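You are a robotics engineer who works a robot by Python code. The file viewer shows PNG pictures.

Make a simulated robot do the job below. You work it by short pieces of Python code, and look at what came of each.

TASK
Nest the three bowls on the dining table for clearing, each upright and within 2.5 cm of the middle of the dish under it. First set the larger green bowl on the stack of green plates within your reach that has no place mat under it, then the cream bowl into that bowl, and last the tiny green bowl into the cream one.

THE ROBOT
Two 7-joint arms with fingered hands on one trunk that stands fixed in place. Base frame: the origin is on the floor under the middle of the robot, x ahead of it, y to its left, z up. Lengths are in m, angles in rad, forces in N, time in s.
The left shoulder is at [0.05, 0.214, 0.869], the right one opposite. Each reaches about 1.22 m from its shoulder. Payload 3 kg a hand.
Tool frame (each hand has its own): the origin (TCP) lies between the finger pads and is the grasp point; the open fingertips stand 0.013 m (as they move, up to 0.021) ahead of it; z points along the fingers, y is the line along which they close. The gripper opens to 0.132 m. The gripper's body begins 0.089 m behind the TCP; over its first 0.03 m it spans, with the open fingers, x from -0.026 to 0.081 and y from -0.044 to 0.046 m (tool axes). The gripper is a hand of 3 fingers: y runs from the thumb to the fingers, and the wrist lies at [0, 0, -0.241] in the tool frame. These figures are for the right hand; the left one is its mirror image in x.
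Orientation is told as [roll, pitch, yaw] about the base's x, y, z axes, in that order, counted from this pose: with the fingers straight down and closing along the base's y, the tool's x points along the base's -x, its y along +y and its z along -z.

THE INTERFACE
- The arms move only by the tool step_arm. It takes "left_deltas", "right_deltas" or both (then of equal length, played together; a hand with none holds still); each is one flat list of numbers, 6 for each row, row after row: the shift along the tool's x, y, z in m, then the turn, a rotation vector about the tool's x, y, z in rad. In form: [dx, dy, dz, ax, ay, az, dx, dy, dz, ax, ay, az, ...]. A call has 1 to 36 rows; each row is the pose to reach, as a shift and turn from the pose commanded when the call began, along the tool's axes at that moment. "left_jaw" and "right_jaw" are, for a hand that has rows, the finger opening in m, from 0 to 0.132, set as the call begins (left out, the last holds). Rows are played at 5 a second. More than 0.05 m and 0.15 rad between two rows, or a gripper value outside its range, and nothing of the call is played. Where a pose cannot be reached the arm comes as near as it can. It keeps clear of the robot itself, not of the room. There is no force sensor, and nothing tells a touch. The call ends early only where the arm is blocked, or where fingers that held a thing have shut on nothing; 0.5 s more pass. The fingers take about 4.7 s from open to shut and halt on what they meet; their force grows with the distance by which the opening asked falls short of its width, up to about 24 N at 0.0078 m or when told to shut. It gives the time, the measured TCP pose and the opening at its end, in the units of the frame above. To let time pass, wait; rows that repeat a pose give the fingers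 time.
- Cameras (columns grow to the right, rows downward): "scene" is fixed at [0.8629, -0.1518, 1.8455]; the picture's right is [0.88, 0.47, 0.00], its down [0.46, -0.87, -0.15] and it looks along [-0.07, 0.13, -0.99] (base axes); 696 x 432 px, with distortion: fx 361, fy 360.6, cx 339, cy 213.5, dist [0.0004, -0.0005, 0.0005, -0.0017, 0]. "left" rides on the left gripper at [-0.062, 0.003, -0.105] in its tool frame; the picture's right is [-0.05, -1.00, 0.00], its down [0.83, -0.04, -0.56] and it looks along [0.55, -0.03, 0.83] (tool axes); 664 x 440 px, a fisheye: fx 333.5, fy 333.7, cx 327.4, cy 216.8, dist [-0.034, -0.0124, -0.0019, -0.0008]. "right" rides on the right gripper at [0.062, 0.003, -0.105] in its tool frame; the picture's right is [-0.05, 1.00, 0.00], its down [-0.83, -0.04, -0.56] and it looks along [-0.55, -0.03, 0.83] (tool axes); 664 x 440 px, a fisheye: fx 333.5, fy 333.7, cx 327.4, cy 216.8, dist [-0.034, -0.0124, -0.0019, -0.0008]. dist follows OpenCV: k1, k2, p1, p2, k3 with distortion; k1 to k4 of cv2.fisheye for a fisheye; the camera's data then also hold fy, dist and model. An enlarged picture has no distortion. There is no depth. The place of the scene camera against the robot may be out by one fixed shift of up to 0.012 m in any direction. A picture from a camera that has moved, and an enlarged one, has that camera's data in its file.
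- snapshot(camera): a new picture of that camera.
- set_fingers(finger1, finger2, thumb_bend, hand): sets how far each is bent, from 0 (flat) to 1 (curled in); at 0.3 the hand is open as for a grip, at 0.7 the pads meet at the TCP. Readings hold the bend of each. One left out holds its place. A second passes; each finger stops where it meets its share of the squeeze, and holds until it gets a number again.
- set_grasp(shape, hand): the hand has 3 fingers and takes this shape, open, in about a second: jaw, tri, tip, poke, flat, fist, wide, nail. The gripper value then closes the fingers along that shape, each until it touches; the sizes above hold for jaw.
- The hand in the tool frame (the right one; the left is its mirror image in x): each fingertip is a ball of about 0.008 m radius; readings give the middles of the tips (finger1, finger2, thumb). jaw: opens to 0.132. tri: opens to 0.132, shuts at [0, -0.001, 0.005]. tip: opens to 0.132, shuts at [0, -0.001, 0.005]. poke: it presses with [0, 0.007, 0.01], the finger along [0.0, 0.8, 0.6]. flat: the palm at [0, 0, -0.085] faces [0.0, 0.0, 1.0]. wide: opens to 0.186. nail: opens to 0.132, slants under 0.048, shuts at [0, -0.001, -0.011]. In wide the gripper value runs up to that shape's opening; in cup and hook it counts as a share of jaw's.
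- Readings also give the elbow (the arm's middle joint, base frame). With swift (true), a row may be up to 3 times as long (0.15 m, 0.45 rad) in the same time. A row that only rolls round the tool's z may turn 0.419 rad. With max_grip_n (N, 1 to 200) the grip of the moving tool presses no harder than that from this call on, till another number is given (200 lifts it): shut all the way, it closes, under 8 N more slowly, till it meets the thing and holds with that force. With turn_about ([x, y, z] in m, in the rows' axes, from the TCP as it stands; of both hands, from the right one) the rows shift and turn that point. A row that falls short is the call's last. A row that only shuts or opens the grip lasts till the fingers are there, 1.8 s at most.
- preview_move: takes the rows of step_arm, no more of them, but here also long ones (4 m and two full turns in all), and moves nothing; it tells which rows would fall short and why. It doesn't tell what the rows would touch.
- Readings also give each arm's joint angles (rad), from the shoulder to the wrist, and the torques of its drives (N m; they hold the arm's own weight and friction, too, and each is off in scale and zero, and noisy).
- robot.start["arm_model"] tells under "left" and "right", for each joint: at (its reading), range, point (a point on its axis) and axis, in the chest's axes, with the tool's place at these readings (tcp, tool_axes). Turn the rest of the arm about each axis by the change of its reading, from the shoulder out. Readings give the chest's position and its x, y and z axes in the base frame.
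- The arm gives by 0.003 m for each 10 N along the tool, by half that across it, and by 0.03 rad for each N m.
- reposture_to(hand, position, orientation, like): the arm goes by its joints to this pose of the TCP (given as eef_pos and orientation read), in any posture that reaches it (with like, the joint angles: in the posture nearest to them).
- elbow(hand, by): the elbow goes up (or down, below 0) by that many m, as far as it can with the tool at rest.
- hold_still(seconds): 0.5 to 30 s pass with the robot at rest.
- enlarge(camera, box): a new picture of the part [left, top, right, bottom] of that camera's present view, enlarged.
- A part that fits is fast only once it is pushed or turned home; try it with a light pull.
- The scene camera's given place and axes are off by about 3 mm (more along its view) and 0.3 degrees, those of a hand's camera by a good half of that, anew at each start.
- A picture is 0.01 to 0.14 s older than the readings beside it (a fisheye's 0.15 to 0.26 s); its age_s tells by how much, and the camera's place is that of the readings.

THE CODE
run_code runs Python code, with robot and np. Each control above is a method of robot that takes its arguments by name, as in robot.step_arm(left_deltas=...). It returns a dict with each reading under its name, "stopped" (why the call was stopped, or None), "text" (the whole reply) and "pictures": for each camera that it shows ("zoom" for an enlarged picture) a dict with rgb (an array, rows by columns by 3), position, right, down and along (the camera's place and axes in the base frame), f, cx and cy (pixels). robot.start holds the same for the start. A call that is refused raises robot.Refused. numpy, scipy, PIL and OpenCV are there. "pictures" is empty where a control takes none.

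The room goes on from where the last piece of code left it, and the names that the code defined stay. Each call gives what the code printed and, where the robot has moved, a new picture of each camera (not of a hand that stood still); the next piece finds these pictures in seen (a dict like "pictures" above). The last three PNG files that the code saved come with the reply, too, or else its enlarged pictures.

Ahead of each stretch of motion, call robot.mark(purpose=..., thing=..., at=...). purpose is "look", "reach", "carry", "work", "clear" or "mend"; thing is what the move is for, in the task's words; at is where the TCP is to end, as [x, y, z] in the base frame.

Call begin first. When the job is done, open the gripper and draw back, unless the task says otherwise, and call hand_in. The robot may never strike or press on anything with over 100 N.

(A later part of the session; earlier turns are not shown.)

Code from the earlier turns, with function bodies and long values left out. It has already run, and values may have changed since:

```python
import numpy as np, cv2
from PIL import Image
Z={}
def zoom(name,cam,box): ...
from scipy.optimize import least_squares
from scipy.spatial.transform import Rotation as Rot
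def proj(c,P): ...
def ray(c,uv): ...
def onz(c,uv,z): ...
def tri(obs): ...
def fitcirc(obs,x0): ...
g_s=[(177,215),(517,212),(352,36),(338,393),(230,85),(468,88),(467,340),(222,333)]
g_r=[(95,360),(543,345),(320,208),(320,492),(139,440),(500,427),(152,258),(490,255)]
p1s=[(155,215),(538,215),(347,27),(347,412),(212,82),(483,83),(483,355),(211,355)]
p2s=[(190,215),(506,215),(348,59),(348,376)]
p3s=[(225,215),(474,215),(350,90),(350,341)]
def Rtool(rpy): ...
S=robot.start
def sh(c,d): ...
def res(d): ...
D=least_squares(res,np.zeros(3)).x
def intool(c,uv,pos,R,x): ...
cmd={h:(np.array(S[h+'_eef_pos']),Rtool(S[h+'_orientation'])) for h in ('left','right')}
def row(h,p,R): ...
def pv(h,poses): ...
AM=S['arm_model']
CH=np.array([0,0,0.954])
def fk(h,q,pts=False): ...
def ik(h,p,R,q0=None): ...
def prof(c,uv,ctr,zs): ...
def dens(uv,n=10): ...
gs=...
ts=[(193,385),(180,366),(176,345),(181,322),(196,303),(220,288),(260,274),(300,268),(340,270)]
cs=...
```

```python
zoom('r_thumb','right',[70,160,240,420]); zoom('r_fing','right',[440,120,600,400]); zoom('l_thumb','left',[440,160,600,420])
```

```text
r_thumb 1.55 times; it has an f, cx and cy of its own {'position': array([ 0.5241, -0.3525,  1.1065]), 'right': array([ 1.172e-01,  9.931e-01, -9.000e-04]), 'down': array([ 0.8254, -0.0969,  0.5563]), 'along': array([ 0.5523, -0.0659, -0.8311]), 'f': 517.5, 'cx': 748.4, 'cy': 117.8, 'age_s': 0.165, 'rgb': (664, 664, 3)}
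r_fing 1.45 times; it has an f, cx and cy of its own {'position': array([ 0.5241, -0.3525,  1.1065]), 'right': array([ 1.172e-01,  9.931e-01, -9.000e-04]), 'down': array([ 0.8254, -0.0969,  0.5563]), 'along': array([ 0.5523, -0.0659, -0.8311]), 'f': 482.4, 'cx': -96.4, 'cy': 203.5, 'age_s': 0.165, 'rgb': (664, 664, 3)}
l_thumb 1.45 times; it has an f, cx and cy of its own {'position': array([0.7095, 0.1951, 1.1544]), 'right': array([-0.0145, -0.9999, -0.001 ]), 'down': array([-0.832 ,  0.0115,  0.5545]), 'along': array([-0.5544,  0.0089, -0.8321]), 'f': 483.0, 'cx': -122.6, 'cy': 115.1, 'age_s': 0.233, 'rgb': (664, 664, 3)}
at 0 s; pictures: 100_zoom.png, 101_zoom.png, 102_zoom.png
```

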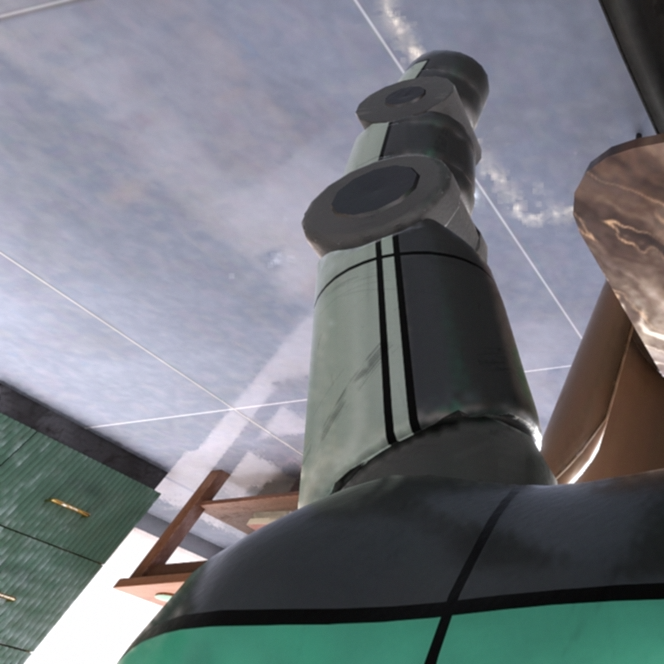

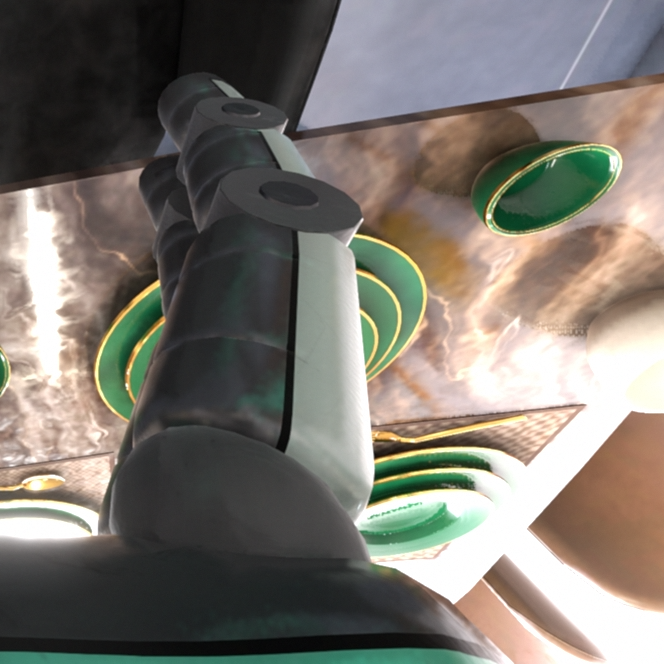

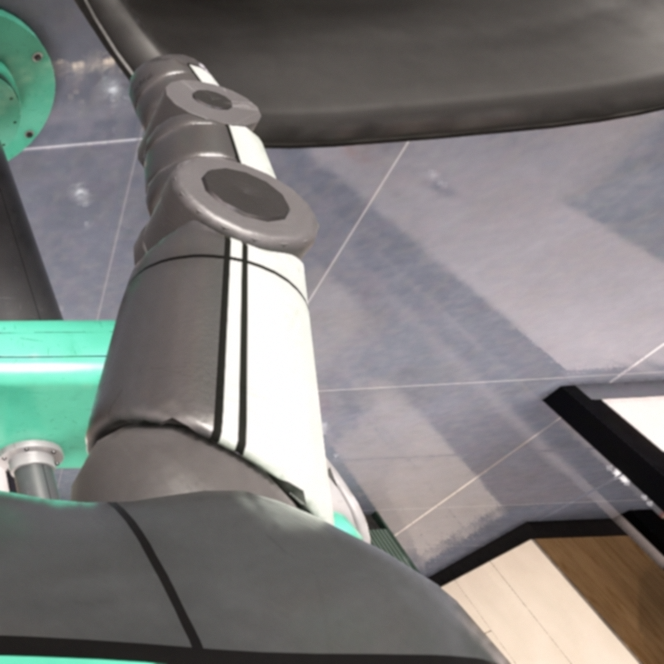

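```python
from scipy.spatial.transform import Slerp
from scipy.interpolate import CubicSpline, PchipInterpolator
UP=np.array([0,0,1.])
def U(a): return np.array([np.cos(a),np.sin(a),0])
def Rp(a,tdeg):
    t=np.radians(tdeg); u=U(a); z=np.sin(t)*u-np.cos(t)*UP; y=np.cos(t)*u+np.sin(t)*UP
    return np.stack([np.cross(y,z),y,z],1)
def plan(h,wps,v=0.04,w=0.13,nmin=2):
    P=np.array([cmd[h][0]]+[np.array(p,float) for p,R in wps]); Rs=Rot.from_matrix(np.array([cmd[h][1]]+[R for p,R in wps]))
    seg=np.maximum(np.linalg.norm(np.diff(P,axis=0),axis=1)/v,(Rs[:-1].inv()*Rs[1:]).magnitude()/w)+1e-6
    s=np.r_[0,np.cumsum(seg)]; f=PchipInterpolator(s,P); sl=Slerp(s,Rs)
    n=max(nmin,int(np.ceil(s[-1]))+2)
    k=np.arange(n)+.5; sp=np.minimum(1,np.minimum(k,n-k)/2.); u=np.clip(np.cumsum(sp)/sp.sum()*s[-1],0,s[-1])
    return [(f(a),sl(a).as_matrix()) for a in u]
last={}
def play(h,poses,jaw=None,check=True,**kw):
    if check:
        t=pv(h,poses)
        if 'fall short' in t: print('NOT PLAYED',t); return None
    a={h+'_deltas':[float(x) for p,R in poses for x in row(h,p,R)]}
    if jaw is not None: a[h+'_jaw']=jaw
    r=robot.step_arm(**a,**kw); last[h]=r
    cmd[h]=(np.array(poses[-1][0]),poses[-1][1])
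    Rm=Rtool(r[h+'_orientation'])
    print('t',r['time'],'stopped',r['stopped'],'pos',r[h+'_eef_pos'],'err',(np.array(r[h+'_eef_pos'])-cmd[h][0]).round(4),Rot.from_matrix(Rm@cmd[h][1].T).as_rotvec().round(3),'open',r[h+'_opening'],'\n tips',r[h+'_fingertips'],'\n q',r[h+'_joint angles'],'tq',r[h+'_joint torques'])
    if r['stopped']: print(r['text'])
    return r
G=np.array([.922,-.3751,.8142]); aG=-0.1
gp=G-0.069*U(aG)-0.018*UP
pre=gp-0.025*U(aG)+0.068*UP
ps=plan('right',[(pre+[-.09,0,.085],Rp(aG+.35,27)),(pre,Rp(aG,35))])
print(len(ps))
robot.mark(purpose='reach',thing='larger green bowl',at=[float(x) for x in pre])
r=play('right',ps,jaw=0.034)
```

```text
16
t 3.7 stopped None pos [0.831, -0.3635, 0.8645] err [0.0025 0.0022 0.0003] [ 0.002 -0.003  0.002] open 0.0345 
 tips [[0.0121, 0.0246, 0.0051], [-0.012, 0.0252, 0.0056], [0.0002, -0.026, 0.0035]] 
 q [0.204, 0.271, 0.014, 0.358, 0.194, 0.099, -0.297] tq [-0.43, -21.8, 0.19, -5.24, 0.26, -0.21, 0.0]
at 4 s; pictures: scene, right
```

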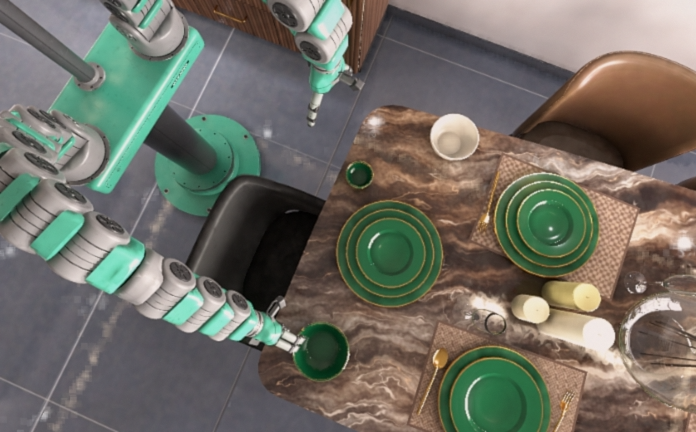

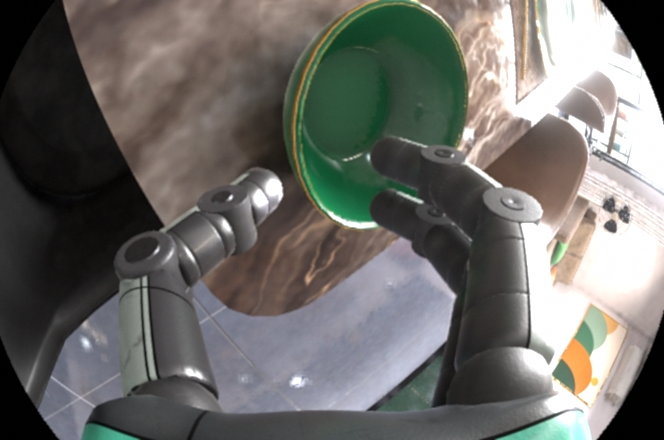

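```python
c1=seen['right']; r=last['right']; pos=np.array(r['right_eef_pos']); R=Rtool(r['right_orientation'])
print('thumb',intool(c1,[(141,249),(222,197)],pos,R,0.011),intool(c1,[(262,189)],pos,R,0.0))
print('fing',intool(c1,[(513,203),(443,154)],pos,R,0.022),intool(c1,[(389,155)],pos,R,0.012),intool(c1,[(388,207)],pos,R,-0.012))
print('tips proj',proj(c1,pos+np.array(r['right_fingertips'])@R.T))
g_r1=[(293,130),(297,90),(312,52),(340,19),(380,1),(425,7),(455,38),(468,85),(464,130),(360,229),(330,217),(305,185)]
print(fitcirc([(Z['r_green'],g_r),(c1,g_r1)],[.92,-.375,.81,.078]),fitcirc([(sh(Z['s_green'],D),g_s),(Z['r_green'],g_r),(c1,g_r1)],[.92,-.375,.81,.078]))
zoom('r1_green','right',[260,0,500,240]); zoom('s1','scene',[230,290,370,390]); zoom('r1_mat','right',[480,10,580,130])
```

```text
thumb [[ 0.011      -0.05012205 -0.04337379]
 [ 0.011      -0.03183212 -0.01731807]] [[-6.93889390e-18 -2.42485644e-02  6.65931270e-03]]
fing [[ 0.022       0.04741186 -0.04532715]
 [ 0.022       0.0376709  -0.016293  ]] [[0.012      0.02482111 0.00639097]] [[-0.012       0.02566252  0.00829155]]
tips proj [[389.00601847 156.16057149]
 [387.89991918 210.61216958]
 [256.19500526 192.82089058]]
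(array([ 0.929 , -0.3764,  0.8104,  0.0803]), np.float64(0.0039)) (array([ 0.9231, -0.3746,  0.8153,  0.0783]), np.float64(0.0039))
r1_green 2.02 times; it has an f, cx and cy of its own {'position': array([ 0.7797, -0.2973,  0.9539]), 'right': array([ 0.8063, -0.1326,  0.5763]), 'down': array([-0.4361, -0.7916,  0.428 ]), 'along': array([ 0.3995, -0.5965, -0.6961]), 'f': 674.9, 'cx': 171.6, 'cy': 611.3, 'age_s': 0.168, 'rgb': (664, 664, 3)}
s1 4.34 times; it has an f, cx and cy of its own {'position': array([ 0.8629, -0.1518,  1.8455]), 'right': array([0.884 , 0.4674, 0.    ]), 'down': array([ 0.4622, -0.8742, -0.149 ]), 'along': array([-0.0696,  0.1317, -0.9888]), 'f': 1565.1, 'cx': 516.3, 'cy': -331.5, 'age_s': 0.068, 'rgb': (434, 696, 3)}
r1_mat 2.52 times; it has an f, cx and cy of its own {'position': array([ 0.7797, -0.2973,  0.9539]), 'right': array([ 0.8063, -0.1326,  0.5763]), 'down': array([-0.4361, -0.7916,  0.428 ]), 'along': array([ 0.3995, -0.5965, -0.6961]), 'f': 840.2, 'cx': -430.0, 'cy': 901.4, 'age_s': 0.168, 'rgb': (664, 664, 3)}
at 4 s; pictures: 106_zoom.png, 107_zoom.png, 108_zoom.png
```

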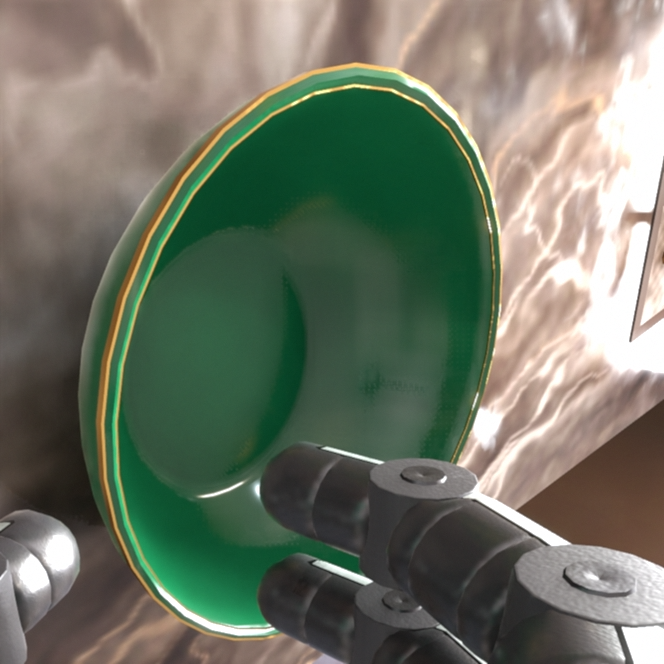

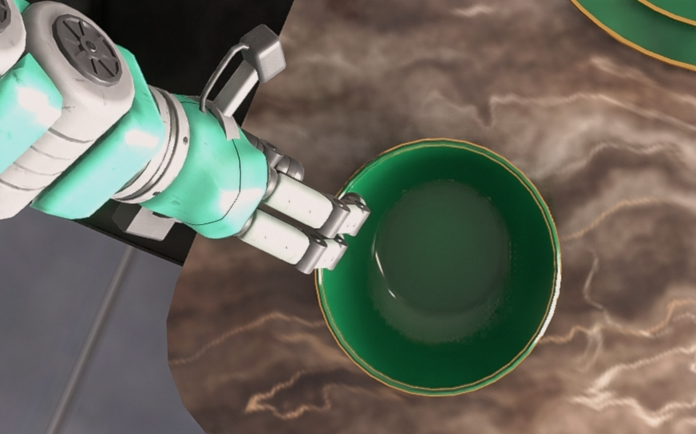

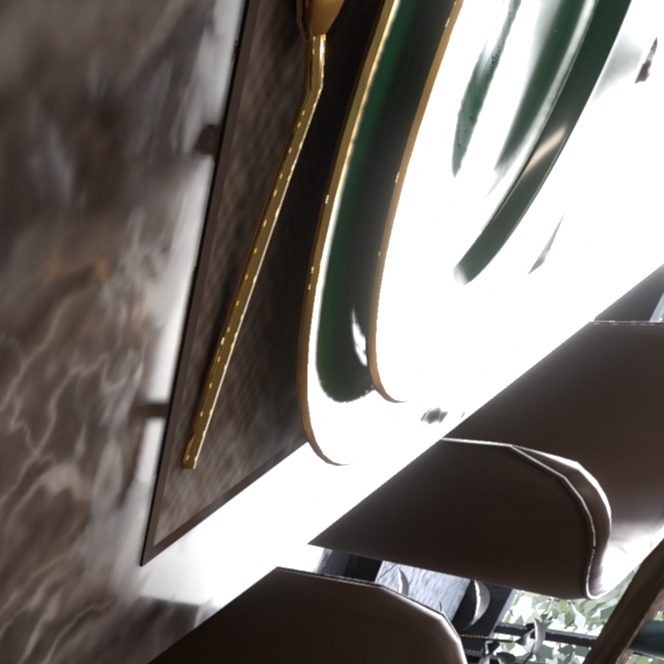

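```python
g_z1=[(100,430),(105,375),(117,315),(142,248),(175,186),(220,131),(275,87),(320,69),(357,64),(400,70),(440,95),(472,140),(492,195),(500,260),(499,330),(488,390),(468,445),(103,480),(115,535),(140,585),(175,620),(215,636),(250,638)]
sg=sh(Z['s_green'],D)
print(fitcirc([(Z['r_green'],g_r),(Z['r1_green'],g_z1)],[.92,-.375,.81,.078]))
print(fitcirc([(sg,g_s),(Z['r1_green'],g_z1)],[.92,-.375,.81,.078]))
print(fitcirc([(sg,g_s),(Z['r_green'],g_r),(Z['r1_green'],g_z1)],[.92,-.375,.81,.078]))
f1=[(305,340),(296,280),(270,240),(235,228),(190,243),(295,410),(268,465),(225,490),(200,495),(160,480)]
f0=[(205,255),(220,288),(260,308),(310,316),(360,309),(395,287),(415,250)]
print('floor',fitcirc([(Z['r_green'],f0),(Z['r1_green'],f1)],[.92,-.375,.76,.04]))
print('mat corner',tri([(Z['r_mat'],(57,317)),(Z['r1_mat'],(141,566))]))
print('mat corner sc',proj(sh(S['pictures']['scene'],D),tri([(Z['r_mat'],(57,317)),(Z['r1_mat'],(141,566))])[0]))
# table edge in both views at trial heights
for z in (.745,.75,.755,.76):
    e1=onz(c1,[(75,70),(92,120),(125,185),(155,220)],z)[:,:2]
    es=np.r_[onz(sh(Z['s_green'],D),[(82,0),(0,195)],z)[:,:2],onz(sh(Z['s_plates'],D),[(130,0),(0,298)],z)[:,:2]]
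    k=np.polyfit(es[:,1],es[:,0],1)
    e0=onz(S['pictures']['right'],[(300,224),(380,209),(460,195)],z)[:,:2]
    m1=onz(Z['r1_mat'],[(141,566),(247,0)],z)[:,:2]; m0=onz(Z['r_mat'],[(57,316),(663,228)],z)[:,:2]; ms=onz(sh(Z['s_mat'],D),[(224,56),(112,433)],z)[:,:2]
    km=np.polyfit(ms[:,1],ms[:,0],1)
    print(z,(e1[:,0]-np.polyval(k,e1[:,1])).round(4),(e0[:,0]-np.polyval(k,e0[:,1])).round(4),(m1[:,0]-np.polyval(km,m1[:,1])).round(4),(m0[:,0]-np.polyval(km,m0[:,1])).round(4))
```

```text
(array([ 0.9279, -0.3762,  0.8124,  0.0805]), np.float64(0.0049))
(array([ 0.9219, -0.373 ,  0.8191,  0.0777]), np.float64(0.0019))
(array([ 0.9229, -0.3743,  0.8167,  0.0785]), np.float64(0.0056))
floor (array([ 0.9296, -0.378 ,  0.7546,  0.0446]), np.float64(0.0049))
mat corner (array([ 1.23717827, -0.44960089,  0.75745343]), [np.float64(0.002495474751141503), np.float64(0.0024954747511416616)])
mat corner sc [[407.09012297 425.53511357]]
0.745 [-0.0026 -0.0047 -0.005   0.0005] [0.0053 0.0037 0.0038] [0.0338 0.0313] [0.0184 0.0154]
0.75 [-0.0025 -0.0045 -0.0048  0.0006] [ 0.0014 -0.0002 -0.    ] [0.0241 0.0217] [0.0099 0.007 ]
0.755 [-0.0024 -0.0043 -0.0046  0.0006] [-0.0025 -0.004  -0.0039] [0.0144 0.012 ] [ 0.0015 -0.0013]
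0.76 [-0.0022 -0.0042 -0.0044  0.0007] [-0.0063 -0.0078 -0.0077] [0.0047 0.0024] [-0.0069 -0.0097]
at 4 s; pictures: none, as the robot has not moved
```

```python
G=np.array([.9228,-.3742,.816]); TG=42
gp=G-0.0723*U(aG)-0.0165*UP
robot.mark(purpose='reach',thing='larger green bowl',at=[float(x) for x in gp])
r=play('right',plan('right',[(gp,Rp(aG,TG))],v=0.02))
if r and not r['stopped']:
    c2=r['pictures'].get('right')
    r=play('right',[cmd['right']],jaw=0.0,check=False)
```

```text
t 5.4 stopped None pos [0.8511, -0.3677, 0.8019] err [ 0.0002 -0.0007  0.0024] [-0.    -0.002  0.003] open 0.0345 
 tips [[0.0121, 0.0246, 0.0051], [-0.012, 0.0252, 0.0056], [0.0002, -0.026, 0.0035]] 
 q [0.054, 0.307, 0.176, 0.37, 0.129, 0.0, -0.447] tq [0.28, -19.44, -1.58, -3.96, 0.04, -0.52, 0.08]
t 7.3 stopped None pos [0.8516, -0.3679, 0.7996] err [ 0.0007 -0.0009  0.0001] [-0.002  0.002  0.003] open 0.003 
 tips [[0.0116, 0.0071, 0.005], [-0.0127, 0.0097, 0.0043], [-0.0007, -0.0085, 0.0036]] 
 q [0.056, 0.307, 0.173, 0.37, 0.131, 0.0, -0.445] tq [0.97, -22.92, -1.31, -5.49, 0.22, -1.25, 0.09]
at 7 s; pictures: scene, right
```

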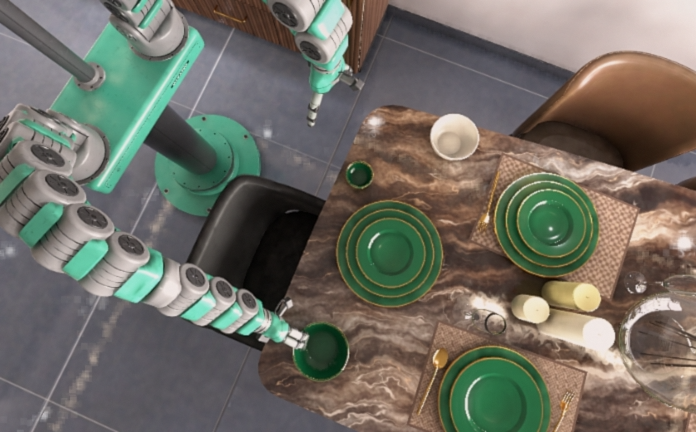

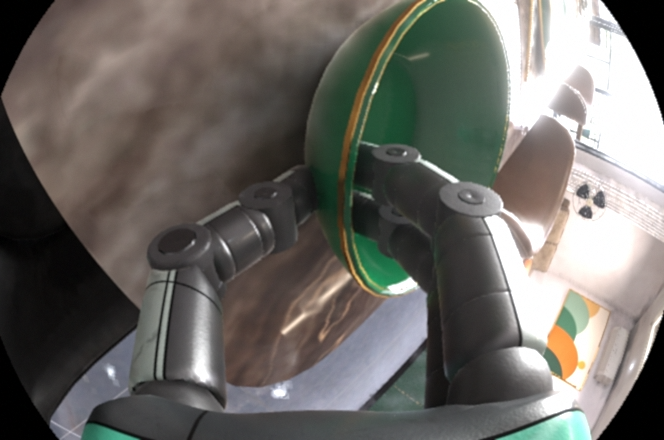

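```python
c3=seen['right']; r3=last['right']
zoom('r3','right',[290,0,520,310])
lift=gp+np.array([0,0.01,0.075])
robot.mark(purpose='carry',thing='larger green bowl',at=[float(x) for x in lift])
r=play('right',plan('right',[(gp+[0,0,.03],Rp(aG,TG)),(lift,Rp(aG,TG))],v=0.018))
zoom('r4','right',[290,0,520,310])
```

```text
r3 1.55 times; it has an f, cx and cy of its own {'position': array([ 0.7914, -0.3   ,  0.8798]), 'right': array([ 0.7338, -0.1251,  0.6677]), 'down': array([-0.4832, -0.7869,  0.3837]), 'along': array([ 0.4775, -0.6042, -0.638 ]), 'f': 518.5, 'cx': 148.5, 'cy': 491.3, 'age_s': 0.187, 'rgb': (664, 664, 3)}
t 9.1 stopped None pos [0.8498, -0.3589, 0.8743] err [-0.0011 -0.0019 -0.0002] [ 0.003  0.007 -0.   ] open 0.0022 
 tips [[0.0119, 0.0095, 0.0061], [-0.012, 0.0096, 0.0061], [0.0007, -0.0061, 0.0019]] 
 q [0.145, 0.269, 0.065, 0.37, 0.188, 0.045, -0.347] tq [-0.53, -30.5, -0.53, -10.69, 0.11, -3.38, 0.01]
r4 1.55 times; it has an f, cx and cy of its own {'position': array([ 0.7911, -0.2907,  0.9549]), 'right': array([ 0.7367, -0.1258,  0.6644]), 'down': array([-0.4821, -0.7868,  0.3855]), 'along': array([ 0.4742, -0.6043, -0.6403]), 'f': 518.5, 'cx': 148.5, 'cy': 491.3, 'age_s': 0.181, 'rgb': (664, 664, 3)}
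at 9 s; pictures: scene, right, 113_zoom.png, 116_zoom.png
```

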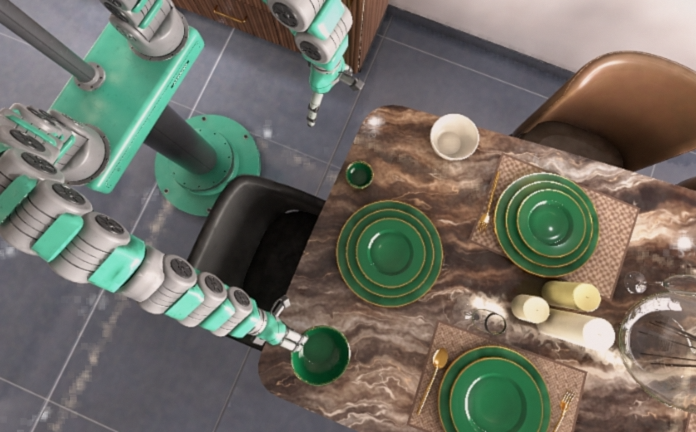

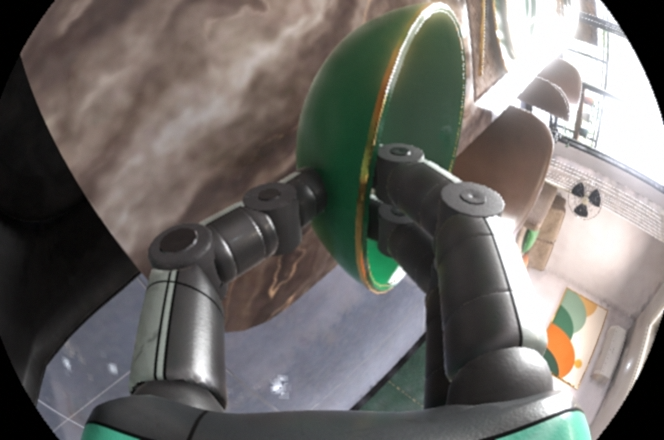

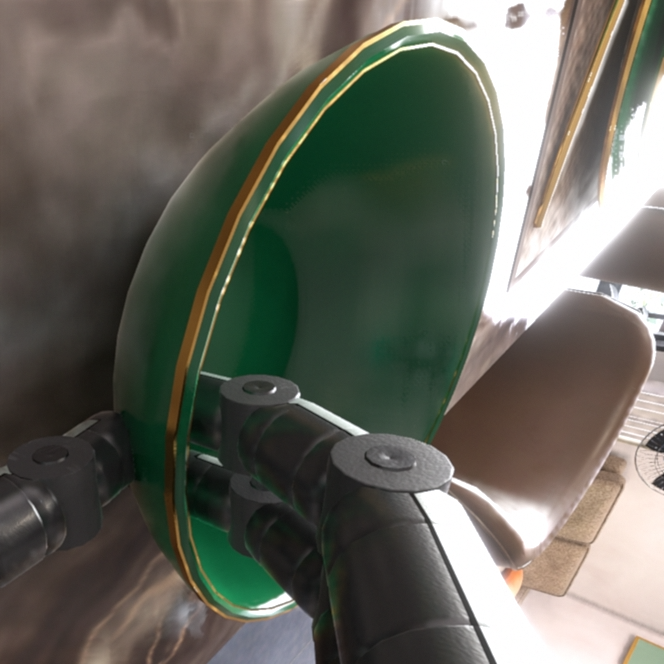

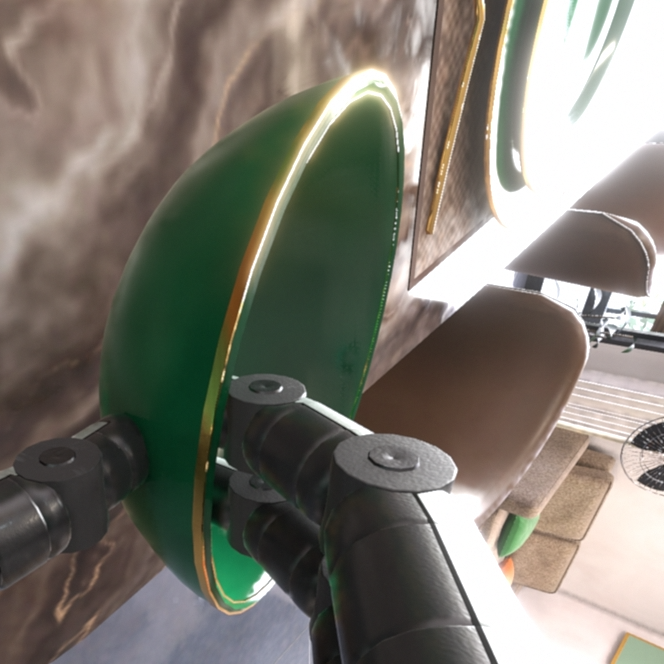

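```python
def fit3(obs,c0,rad,n0=(0,0),freer=False):
    def res(x):
        n=np.array([x[3],x[4],1.]); n/=np.linalg.norm(n); o=[]
        a=np.cross(n,[0,1,0]); a/=np.linalg.norm(a); b=np.cross(n,a); th=np.linspace(0,2*np.pi,721)
        C=x[:3]+(x[5] if freer else rad)*(np.cos(th)[:,None]*a+np.sin(th)[:,None]*b)
        for c,uv in obs:
            Q=proj(c,C)
            for u in np.array(uv,float):
                i=min(np.argmin(((Q-u)**2).sum(1)),719); t=Q[i+1]-Q[i]; t/=np.linalg.norm(t); e=u-Q[i]
                o.append((t[0]*e[1]-t[1]*e[0])/c['f']*np.linalg.norm(C[i]-c['position']))
        return np.array(o)*1000
    s=least_squares(res,list(c0)+list(n0)+([rad] if freer else []),x_scale=[.01]*3+[.1]*2+([.01] if freer else []),diff_step=None)
    n=np.array([s.x[3],s.x[4],1.]); n/=np.linalg.norm(n)
    print('centre',s.x[:3].round(4),'n',n.round(3),'tilt',np.degrees(np.arccos(n[2])).round(1),'maxres mm',np.abs(s.fun).max().round(2),s.x[5:])
    return s.x[:3],n
u3=[(171,450),(180,380),(200,305),(228,225),(265,160),(320,85),(360,48),(400,24),(440,19),(470,40),(497,100),(504,180),(496,260),(478,335),(455,400),(175,520),(190,580),(215,612),(245,621),(280,613)]
u4=[(203,450),(212,385),(230,320),(250,250),(275,185),(305,135),(335,93),(370,69),(392,82),(404,135),(403,200),(393,275),(376,350),(360,410),(199,520),(203,580),(218,609),(240,613),(265,595)]
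fit3([(Z['r3'],u3)],G,.0778)
Gc,Gn=fit3([(Z['r4'],u4)],G+[0,.01,.055],.0778,(.3,0))
zoom('s4','scene',[263,319,379,391])
print(robot.snapshot(camera='right')['text'])
```

```text
centre [ 0.9235 -0.3732  0.8154] n [-0.012  0.01   1.   ] tilt 0.9 maxres mm 0.91 []
centre [ 0.9258 -0.3703  0.8726] n [ 0.236 -0.056  0.97 ] tilt 14.0 maxres mm 0.54 []
s4 6.00 times; it has an f, cx and cy of its own {'position': array([ 0.8629, -0.1518,  1.8455]), 'right': array([0.884 , 0.4674, 0.    ]), 'down': array([ 0.4622, -0.8742, -0.149 ]), 'along': array([-0.0696,  0.1317, -0.9888]), 'f': 2165.3, 'cx': 454.9, 'cy': -631.9, 'age_s': 0.081, 'rgb': (434, 696, 3)}
taken
at 9 s; pictures: 118_zoom.png
```

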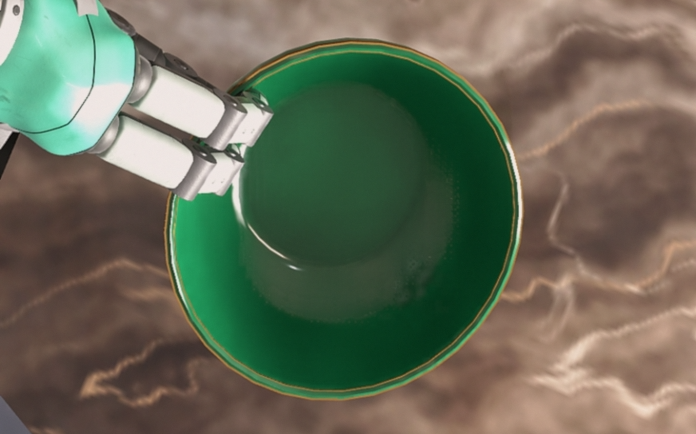

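```python
def meas(h):
    r=last[h]; return np.array(r[h+'_eef_pos']),Rtool(r[h+'_orientation'])
pos,R=meas('right'); Gt=R.T@(Gc-pos); Gnt=R.T@Gn; print(Gt,Gnt)
PL=np.array([.973,-.0385]); aP=0.12
Rpl=Rp(aP,50); print(Rpl@Gnt)
tgt=np.r_[PL,.868]-Rpl@Gt
Rm=Rp(0,48); mid=np.array([.943,-.25,.895])-Rm@Gt
mid2=np.array([.968,-.075,.892])-Rpl@Gt
robot.mark(purpose='carry',thing='larger green bowl',at=[float(x) for x in tgt])
r=play('right',plan('right',[(mid,Rm),(mid2,Rpl),(tgt,Rpl)],v=0.028))
zoom('r5','right',[290,0,520,310]); zoom('s5','scene',[295,193,485,313])
```

```text
[-0.00378754  0.05627616  0.05224053] [-0.03060461  0.82366753 -0.56624655]
[ 0.09864898 -0.01893126  0.9949422 ]
t 13.1 stopped None pos [0.8998, -0.0416, 0.8615] err [0.0029 0.0023 0.003 ] [0.001 0.004 0.001] open 0.0019 
 tips [[0.0124, 0.0087, 0.0044], [-0.012, 0.0096, 0.0061], [-0.0003, -0.007, 0.0015]] 
 q [0.012, 0.305, -0.23, 0.335, 0.475, 0.0, -0.11] tq [-0.19, -30.35, 3.53, -10.71, 0.04, -3.93, -0.04]
r5 1.55 times; it has an f, cx and cy of its own {'position': array([0.8165, 0.0099, 0.9322]), 'right': array([0.6457, 0.0243, 0.7632]), 'down': array([-0.3492, -0.8794,  0.3235]), 'along': array([ 0.6791, -0.4754, -0.5593]), 'f': 518.5, 'cx': 148.5, 'cy': 491.3, 'age_s': 0.184, 'rgb': (664, 664, 3)}
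s5 3.61 times; it has an f, cx and cy of its own {'position': array([ 0.8629, -0.1518,  1.8455]), 'right': array([0.884 , 0.4674, 0.    ]), 'down': array([ 0.4622, -0.8742, -0.149 ]), 'along': array([-0.0696,  0.1317, -0.9888]), 'f': 1304.1, 'cx': 163.1, 'cy': 74.1, 'age_s': 0.084, 'rgb': (434, 696, 3)}
at 13 s; pictures: scene, right, 122_zoom.png, 123_zoom.png
```

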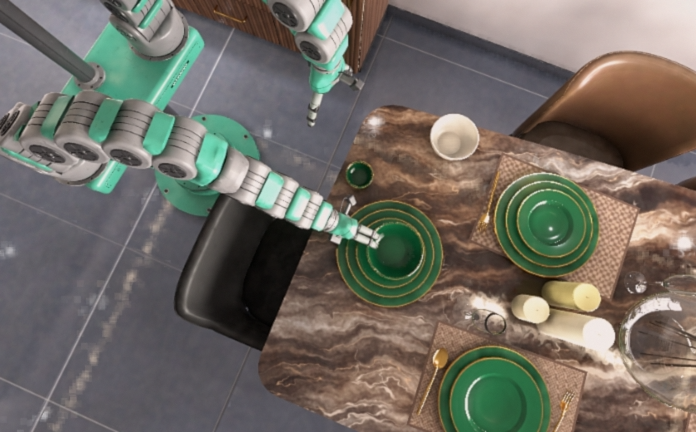

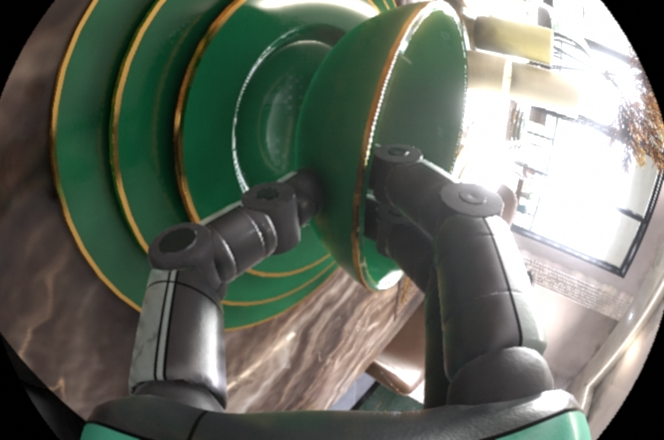

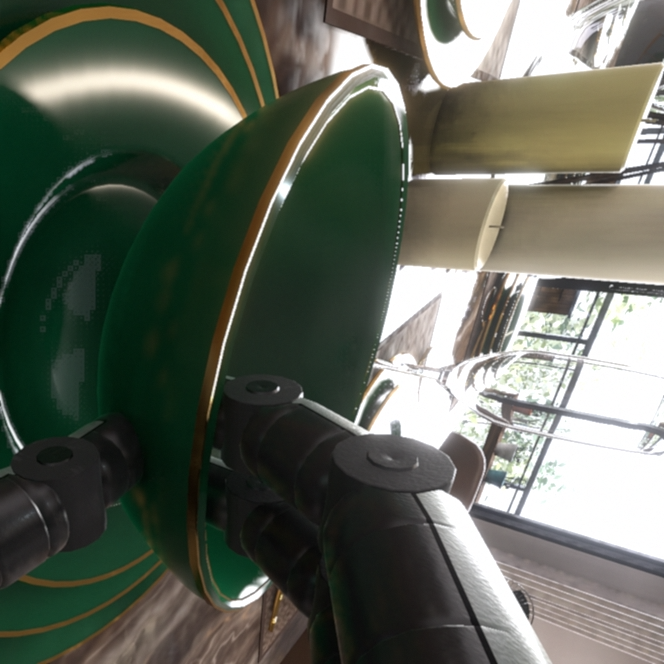

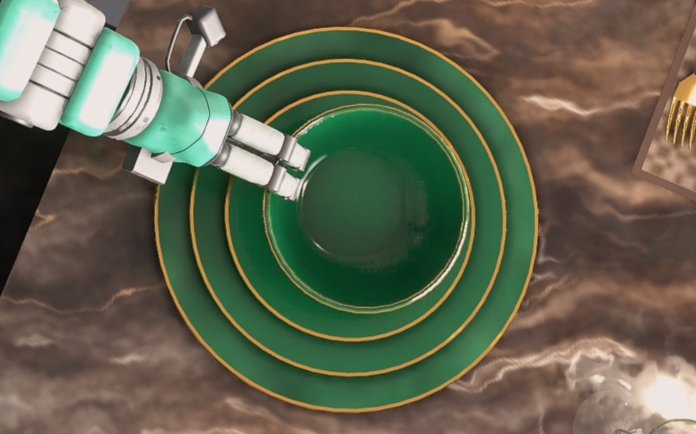

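```python
c5=seen['right']
u5=[(196,460),(205,390),(224,320),(245,250),(272,185),(300,132),(335,88),(370,65),(395,78),(408,125),(408,200),(397,275),(378,350),(360,410),(193,520),(200,578),(220,607),(243,607),(265,591)]
s5=[(472,208),(367,103),(367,313),(263,215),(441,134),(441,282),(294,282),(305,124)]
Gc,Gn=fit3([(Z['r5'],u5)],[.975,-.037,.87],.0778,(.1,0))
Gc,Gn=fit3([(Z['r5'],u5),(sh(Z['s5'],D),s5)],[.975,-.037,.87],.0778,(.1,0))
p3h=[(177,130),(183,85),(202,42),(232,7),(181,180),(195,217),(280,274),(315,263)]
p2h=[(114,140),(121,80),(145,22),(122,200),(143,245),(245,303),(290,292)]
p1h=[(53,135),(59,80),(78,18),(63,205),(90,262),(130,302),(240,327)]
sp=sh(Z['s_plates'],D)
for a,b in ((p3s,p3h),(p2s,p2h),(p1s,p1h)): print(fitcirc([(sp,a),(c5,b)],[.97,-.04,.79,.1]))
print('well top',fitcirc([(sp,[(266,213),(433,213),(350,131),(350,297)]),(c5,[(234,140),(240,95),(262,55),(295,30),(244,187)])],[.97,-.04,.79,.06]))
print('well floor',fitcirc([(sp,[(277,213),(420,213),(349,143),(349,286)]),(Z['r5'],[(120,186),(85,192),(155,197),(50,220)])],[.97,-.04,.79,.06]))
```

```text
centre [ 0.9757 -0.0363  0.8705] n [ 0.088 -0.031  0.996] tilt 5.4 maxres mm 0.49 []
centre [ 0.9741 -0.0358  0.8711] n [ 0.092 -0.033  0.995] tilt 5.6 maxres mm 2.37 []
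(array([ 0.9727, -0.0378,  0.7993,  0.0998]), np.float64(0.0026))
(array([ 0.9737, -0.0381,  0.7867,  0.128 ]), np.float64(0.0032))
(array([ 0.9738, -0.0376,  0.7742,  0.1579]), np.float64(0.0028))
well top (array([ 0.9711, -0.0379,  0.8   ,  0.067 ]), np.float64(0.0012))
well floor (array([ 0.9713, -0.0391,  0.7903,  0.0575]), np.float64(0.0016))
at 13 s; pictures: none, as the robot has not moved
```

```python
tgt=np.array([.900,-.0452,.8355])
robot.mark(purpose='carry',thing='larger green bowl',at=[float(x) for x in tgt])
r=play('right',plan('right',[(tgt,Rpl)],v=0.008))
zoom('r6','right',[290,0,520,310]); zoom('s6','scene',[295,193,485,313])
```

```text
t 14.6 stopped None pos [0.9008, -0.0452, 0.8376] err [0.0008 0.     0.0021] [0.001 0.004 0.001] open 0.0022 
 tips [[0.0124, 0.0087, 0.0044], [-0.0123, 0.0096, 0.006], [-0.0003, -0.007, 0.0015]] 
 q [-0.021, 0.319, -0.197, 0.34, 0.447, -0.019, -0.127] tq [0.2, -30.74, 1.86, -11.87, 0.16, -3.7, 0.05]
r6 1.55 times; it has an f, cx and cy of its own {'position': array([0.8175, 0.0074, 0.9081]), 'right': array([0.6469, 0.0258, 0.7621]), 'down': array([-0.3475, -0.8796,  0.3247]), 'along': array([ 0.6788, -0.4749, -0.5601]), 'f': 518.5, 'cx': 148.5, 'cy': 491.3, 'age_s': 0.168, 'rgb': (664, 664, 3)}
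s6 3.61 times; it has an f, cx and cy of its own {'position': array([ 0.8629, -0.1518,  1.8455]), 'right': array([0.884 , 0.4674, 0.    ]), 'down': array([ 0.4622, -0.8742, -0.149 ]), 'along': array([-0.0696,  0.1317, -0.9888]), 'f': 1304.1, 'cx': 163.1, 'cy': 74.1, 'age_s': 0.068, 'rgb': (434, 696, 3)}
at 15 s; pictures: scene, right, 127_zoom.png, 128_zoom.png
```

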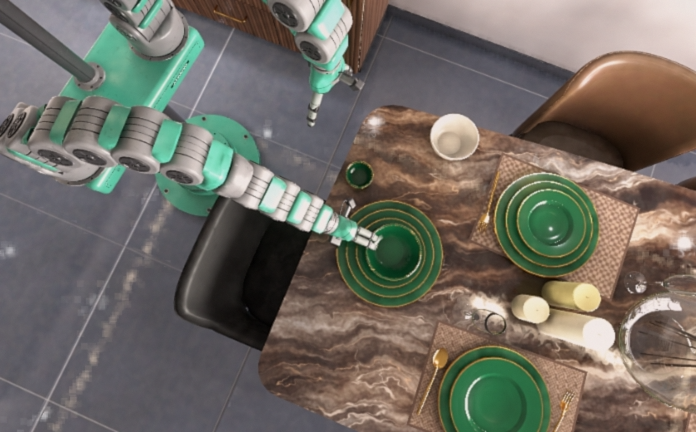

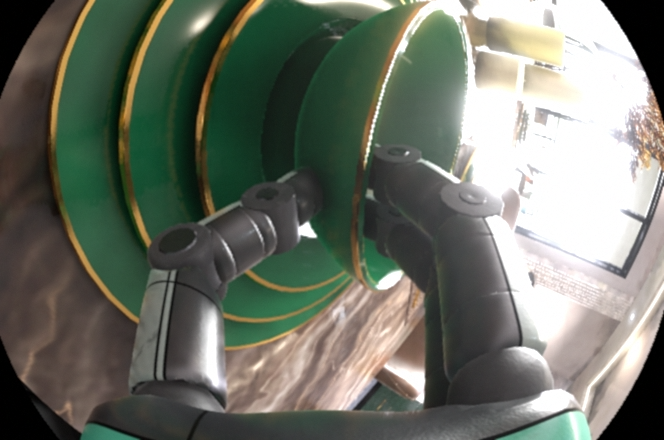

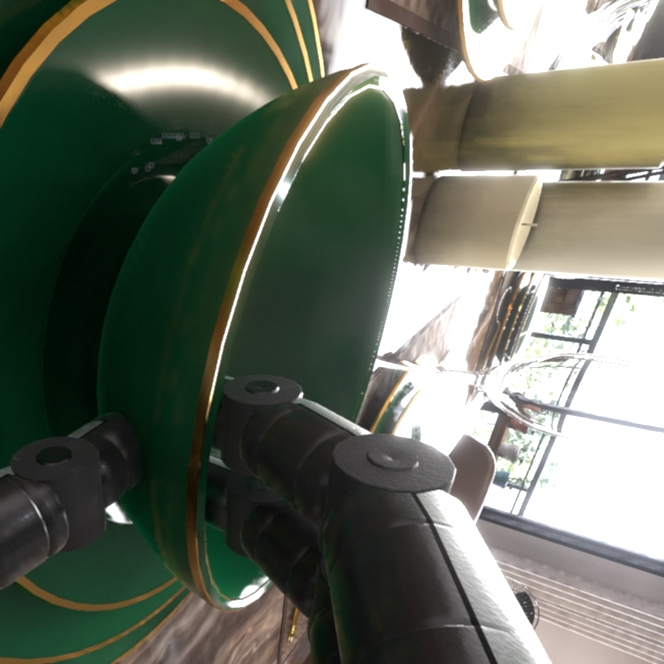

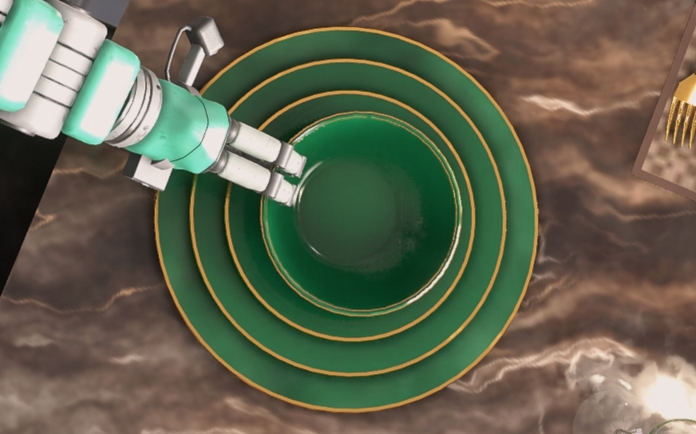

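```python
tgt=np.array([.900,-.0452,.8275])
robot.mark(purpose='carry',thing='larger green bowl',at=[float(x) for x in tgt])
r=play('right',plan('right',[(tgt,Rpl)],v=0.01))
zoom('r7','right',[290,0,520,310]); zoom('s7','scene',[295,193,485,313])
```

```text
t 16.2 stopped None pos [0.9008, -0.0459, 0.829] err [ 0.0008 -0.0007  0.0015] [ 0.004 -0.001 -0.001] open 0.0023 
 tips [[0.0125, 0.0072, 0.005], [-0.0119, 0.0091, 0.0044], [0.0002, -0.007, 0.0028]] 
 q [-0.04, 0.323, -0.18, 0.344, 0.424, -0.028, -0.129] tq [-0.01, -27.83, 2.6, -9.33, 0.07, -3.17, 0.08]
r7 1.55 times; it has an f, cx and cy of its own {'position': array([0.8165, 0.0052, 0.8997]), 'right': array([0.6456, 0.0256, 0.7633]), 'down': array([-0.3484, -0.8795,  0.3242]), 'along': array([ 0.6796, -0.4751, -0.5589]), 'f': 518.5, 'cx': 148.5, 'cy': 491.3, 'age_s': 0.186, 'rgb': (664, 664, 3)}
s7 3.61 times; it has an f, cx and cy of its own {'position': array([ 0.8629, -0.1518,  1.8455]), 'right': array([0.884 , 0.4674, 0.    ]), 'down': array([ 0.4622, -0.8742, -0.149 ]), 'along': array([-0.0696,  0.1317, -0.9888]), 'f': 1304.1, 'cx': 163.1, 'cy': 74.1, 'age_s': 0.053, 'rgb': (434, 696, 3)}
at 16 s; pictures: scene, right, 132_zoom.png, 133_zoom.png
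```

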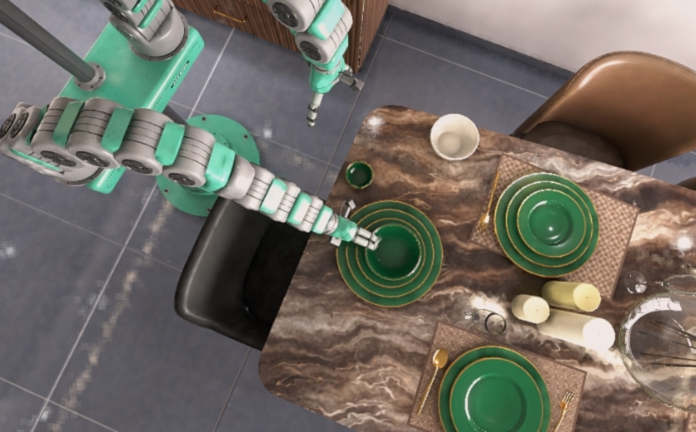

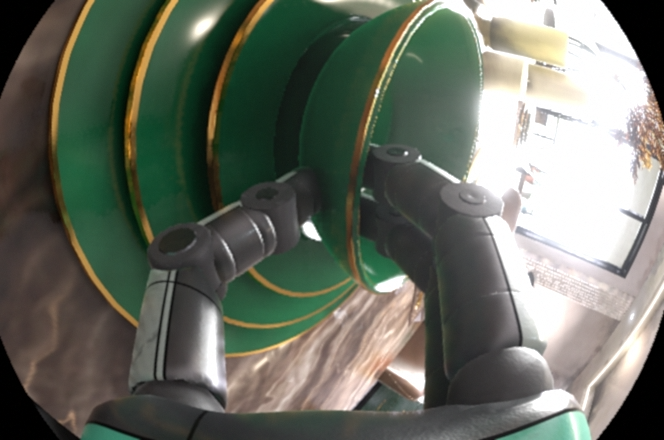

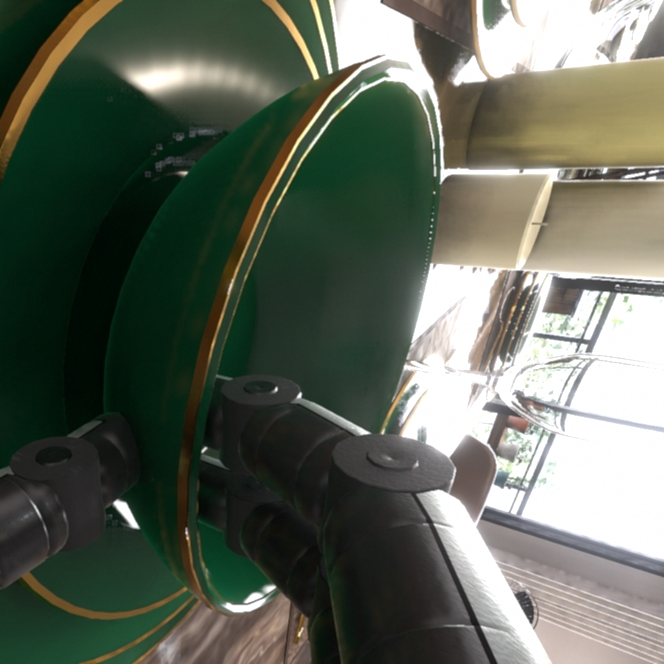

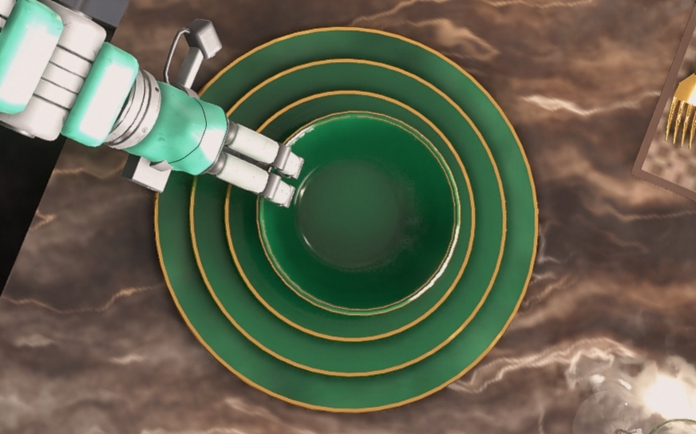

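```python
u7=[(186,460),(196,390),(215,320),(238,250),(268,185),(300,128),(335,86),(380,56),(418,70),(438,115),(441,175),(431,260),(412,335),(388,410),(182,520),(192,578),(215,608),(243,613),(270,597)]
s7=[(461,212),(359,111),(359,316),(257,215),(432,141),(431,286),(287,286)]
Gc,Gn=fit3([(Z['r7'],u7)],[.975,-.037,.85],.0778,(.0,0))
Gc,Gn=fit3([(Z['r7'],u7),(sh(Z['s7'],D),s7)],[.975,-.037,.85],.0778,(.0,0))
def camat(h,p,R):
    c=dict(S['pictures'][h]); p0=np.array(S[h+'_eef_pos']); M=R@Rtool(S[h+'_orientation']).T
    c['position']=np.array(p)+M@(c['position']-p0)
    for k in ('right','down','along'): c[k]=M@c[k]
    return c
pts=np.array([[.973,-.038,.845],[.90,-.02,.845],[1.05,-.05,.845],[.973,-.038,.89],[.90,-.02,.89]])
for p,a,t in (((.78,-.27,.92),1.1,40),((.78,-.27,.92),1.3,40),((.80,-.25,.91),1.2,45),((.74,-.24,.92),1.0,45),((.74,-.24,.90),1.0,50),((.72,-.25,.91),0.95,50)):
    print(p,a,t,proj(camat('right',p,Rp(a,t)),pts).round().tolist(),pv('right',[((.87,-.05,.9),Rpl),(p,Rp(a,t))]).split('\n')[0])
```

```text
centre [ 0.9736 -0.0401  0.8435] n [ 0.004 -0.034  0.999] tilt 1.9 maxres mm 0.47 []
centre [ 0.973  -0.0396  0.8438] n [ 0.007 -0.034  0.999] tilt 2.0 maxres mm 3.12 []
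(0.78, -0.27, 0.92) 1.1 40 [[480.0, 134.0], [480.0, 76.0], [480.0, 182.0], [513.0, 146.0], [517.0, 85.0]] every row is in reach
(0.78, -0.27, 0.92) 1.3 40 [[467.0, 181.0], [475.0, 123.0], [461.0, 229.0], [499.0, 194.0], [509.0, 135.0]] every row is in reach
(0.8, -0.25, 0.91) 1.2 45 [[454.0, 152.0], [457.0, 90.0], [452.0, 203.0], [490.0, 164.0], [496.0, 100.0]] every row is in reach
(0.74, -0.24, 0.92) 1.0 45 [[459.0, 144.0], [456.0, 91.0], [462.0, 185.0], [491.0, 155.0], [492.0, 100.0]] every row is in reach
(0.74, -0.24, 0.9) 1.0 50 [[453.0, 144.0], [451.0, 92.0], [455.0, 185.0], [486.0, 154.0], [489.0, 100.0]] every row is in reach
(0.72, -0.25, 0.91) 0.95 50 [[452.0, 134.0], [449.0, 85.0], [455.0, 172.0], [484.0, 143.0], [485.0, 93.0]] every row is in reach
at 16 s; pictures: scene
```

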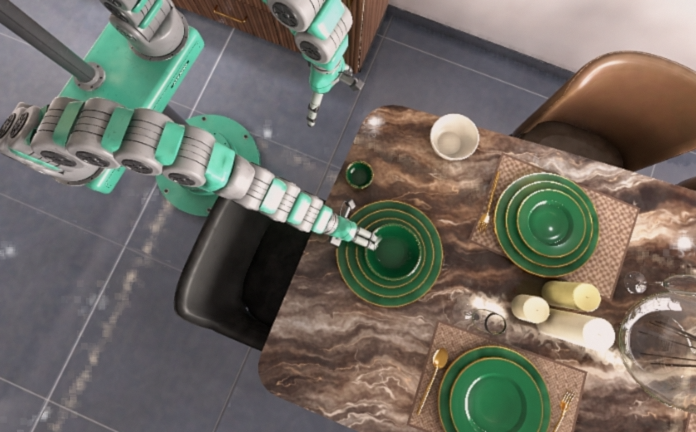

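```python
park=np.array([.75,-.27,.925])
robot.mark(purpose='clear',thing='larger green bowl',at=[float(x) for x in park])
r=play('right',[cmd['right']],jaw=0.023,check=False)
p0=cmd['right'][0]
ps=plan('right',[(p0-0.016*U(aP)+0.035*UP,Rpl),(p0-0.04*U(aP)+0.07*UP,Rp(aP+.03,48)),(park,Rp(0.95,40))],v=0.03)
r=play('right',ps)
zoom('s8','scene',[295,193,485,313])
```

```text
t 17.6 stopped None pos [0.9009, -0.0449, 0.8282] err [0.0009 0.0003 0.0007] [ 0.003 -0.002  0.002] open 0.0231 
 tips [[0.0125, 0.0186, 0.0053], [-0.0124, 0.0193, 0.005], [-0.0001, -0.0202, 0.0045]] 
 q [-0.049, 0.325, -0.171, 0.346, 0.412, -0.031, -0.127] tq [0.38, -22.06, 2.66, -4.02, 0.13, -1.02, -0.03]
t 20.8 stopped None pos [0.7512, -0.2717, 0.9243] err [ 0.0012 -0.0017 -0.0007] [ 0.004 -0.001 -0.004] open 0.0232 
 tips [[0.0125, 0.0186, 0.0053], [-0.0124, 0.0193, 0.005], [-0.0001, -0.0202, 0.0045]] 
 q [-0.262, 0.223, 0.517, 0.257, -0.045, 0.356, -1.487] tq [0.2, -16.78, -7.59, -1.99, 1.24, -0.39, 0.03]
s8 3.61 times; it has an f, cx and cy of its own {'position': array([ 0.8629, -0.1518,  1.8455]), 'right': array([0.884 , 0.4674, 0.    ]), 'down': array([ 0.4622, -0.8742, -0.149 ]), 'along': array([-0.0696,  0.1317, -0.9888]), 'f': 1304.1, 'cx': 163.1, 'cy': 74.1, 'age_s': 0.066, 'rgb': (434, 696, 3)}
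at 21 s; pictures: scene, right, 145_zoom.png
```

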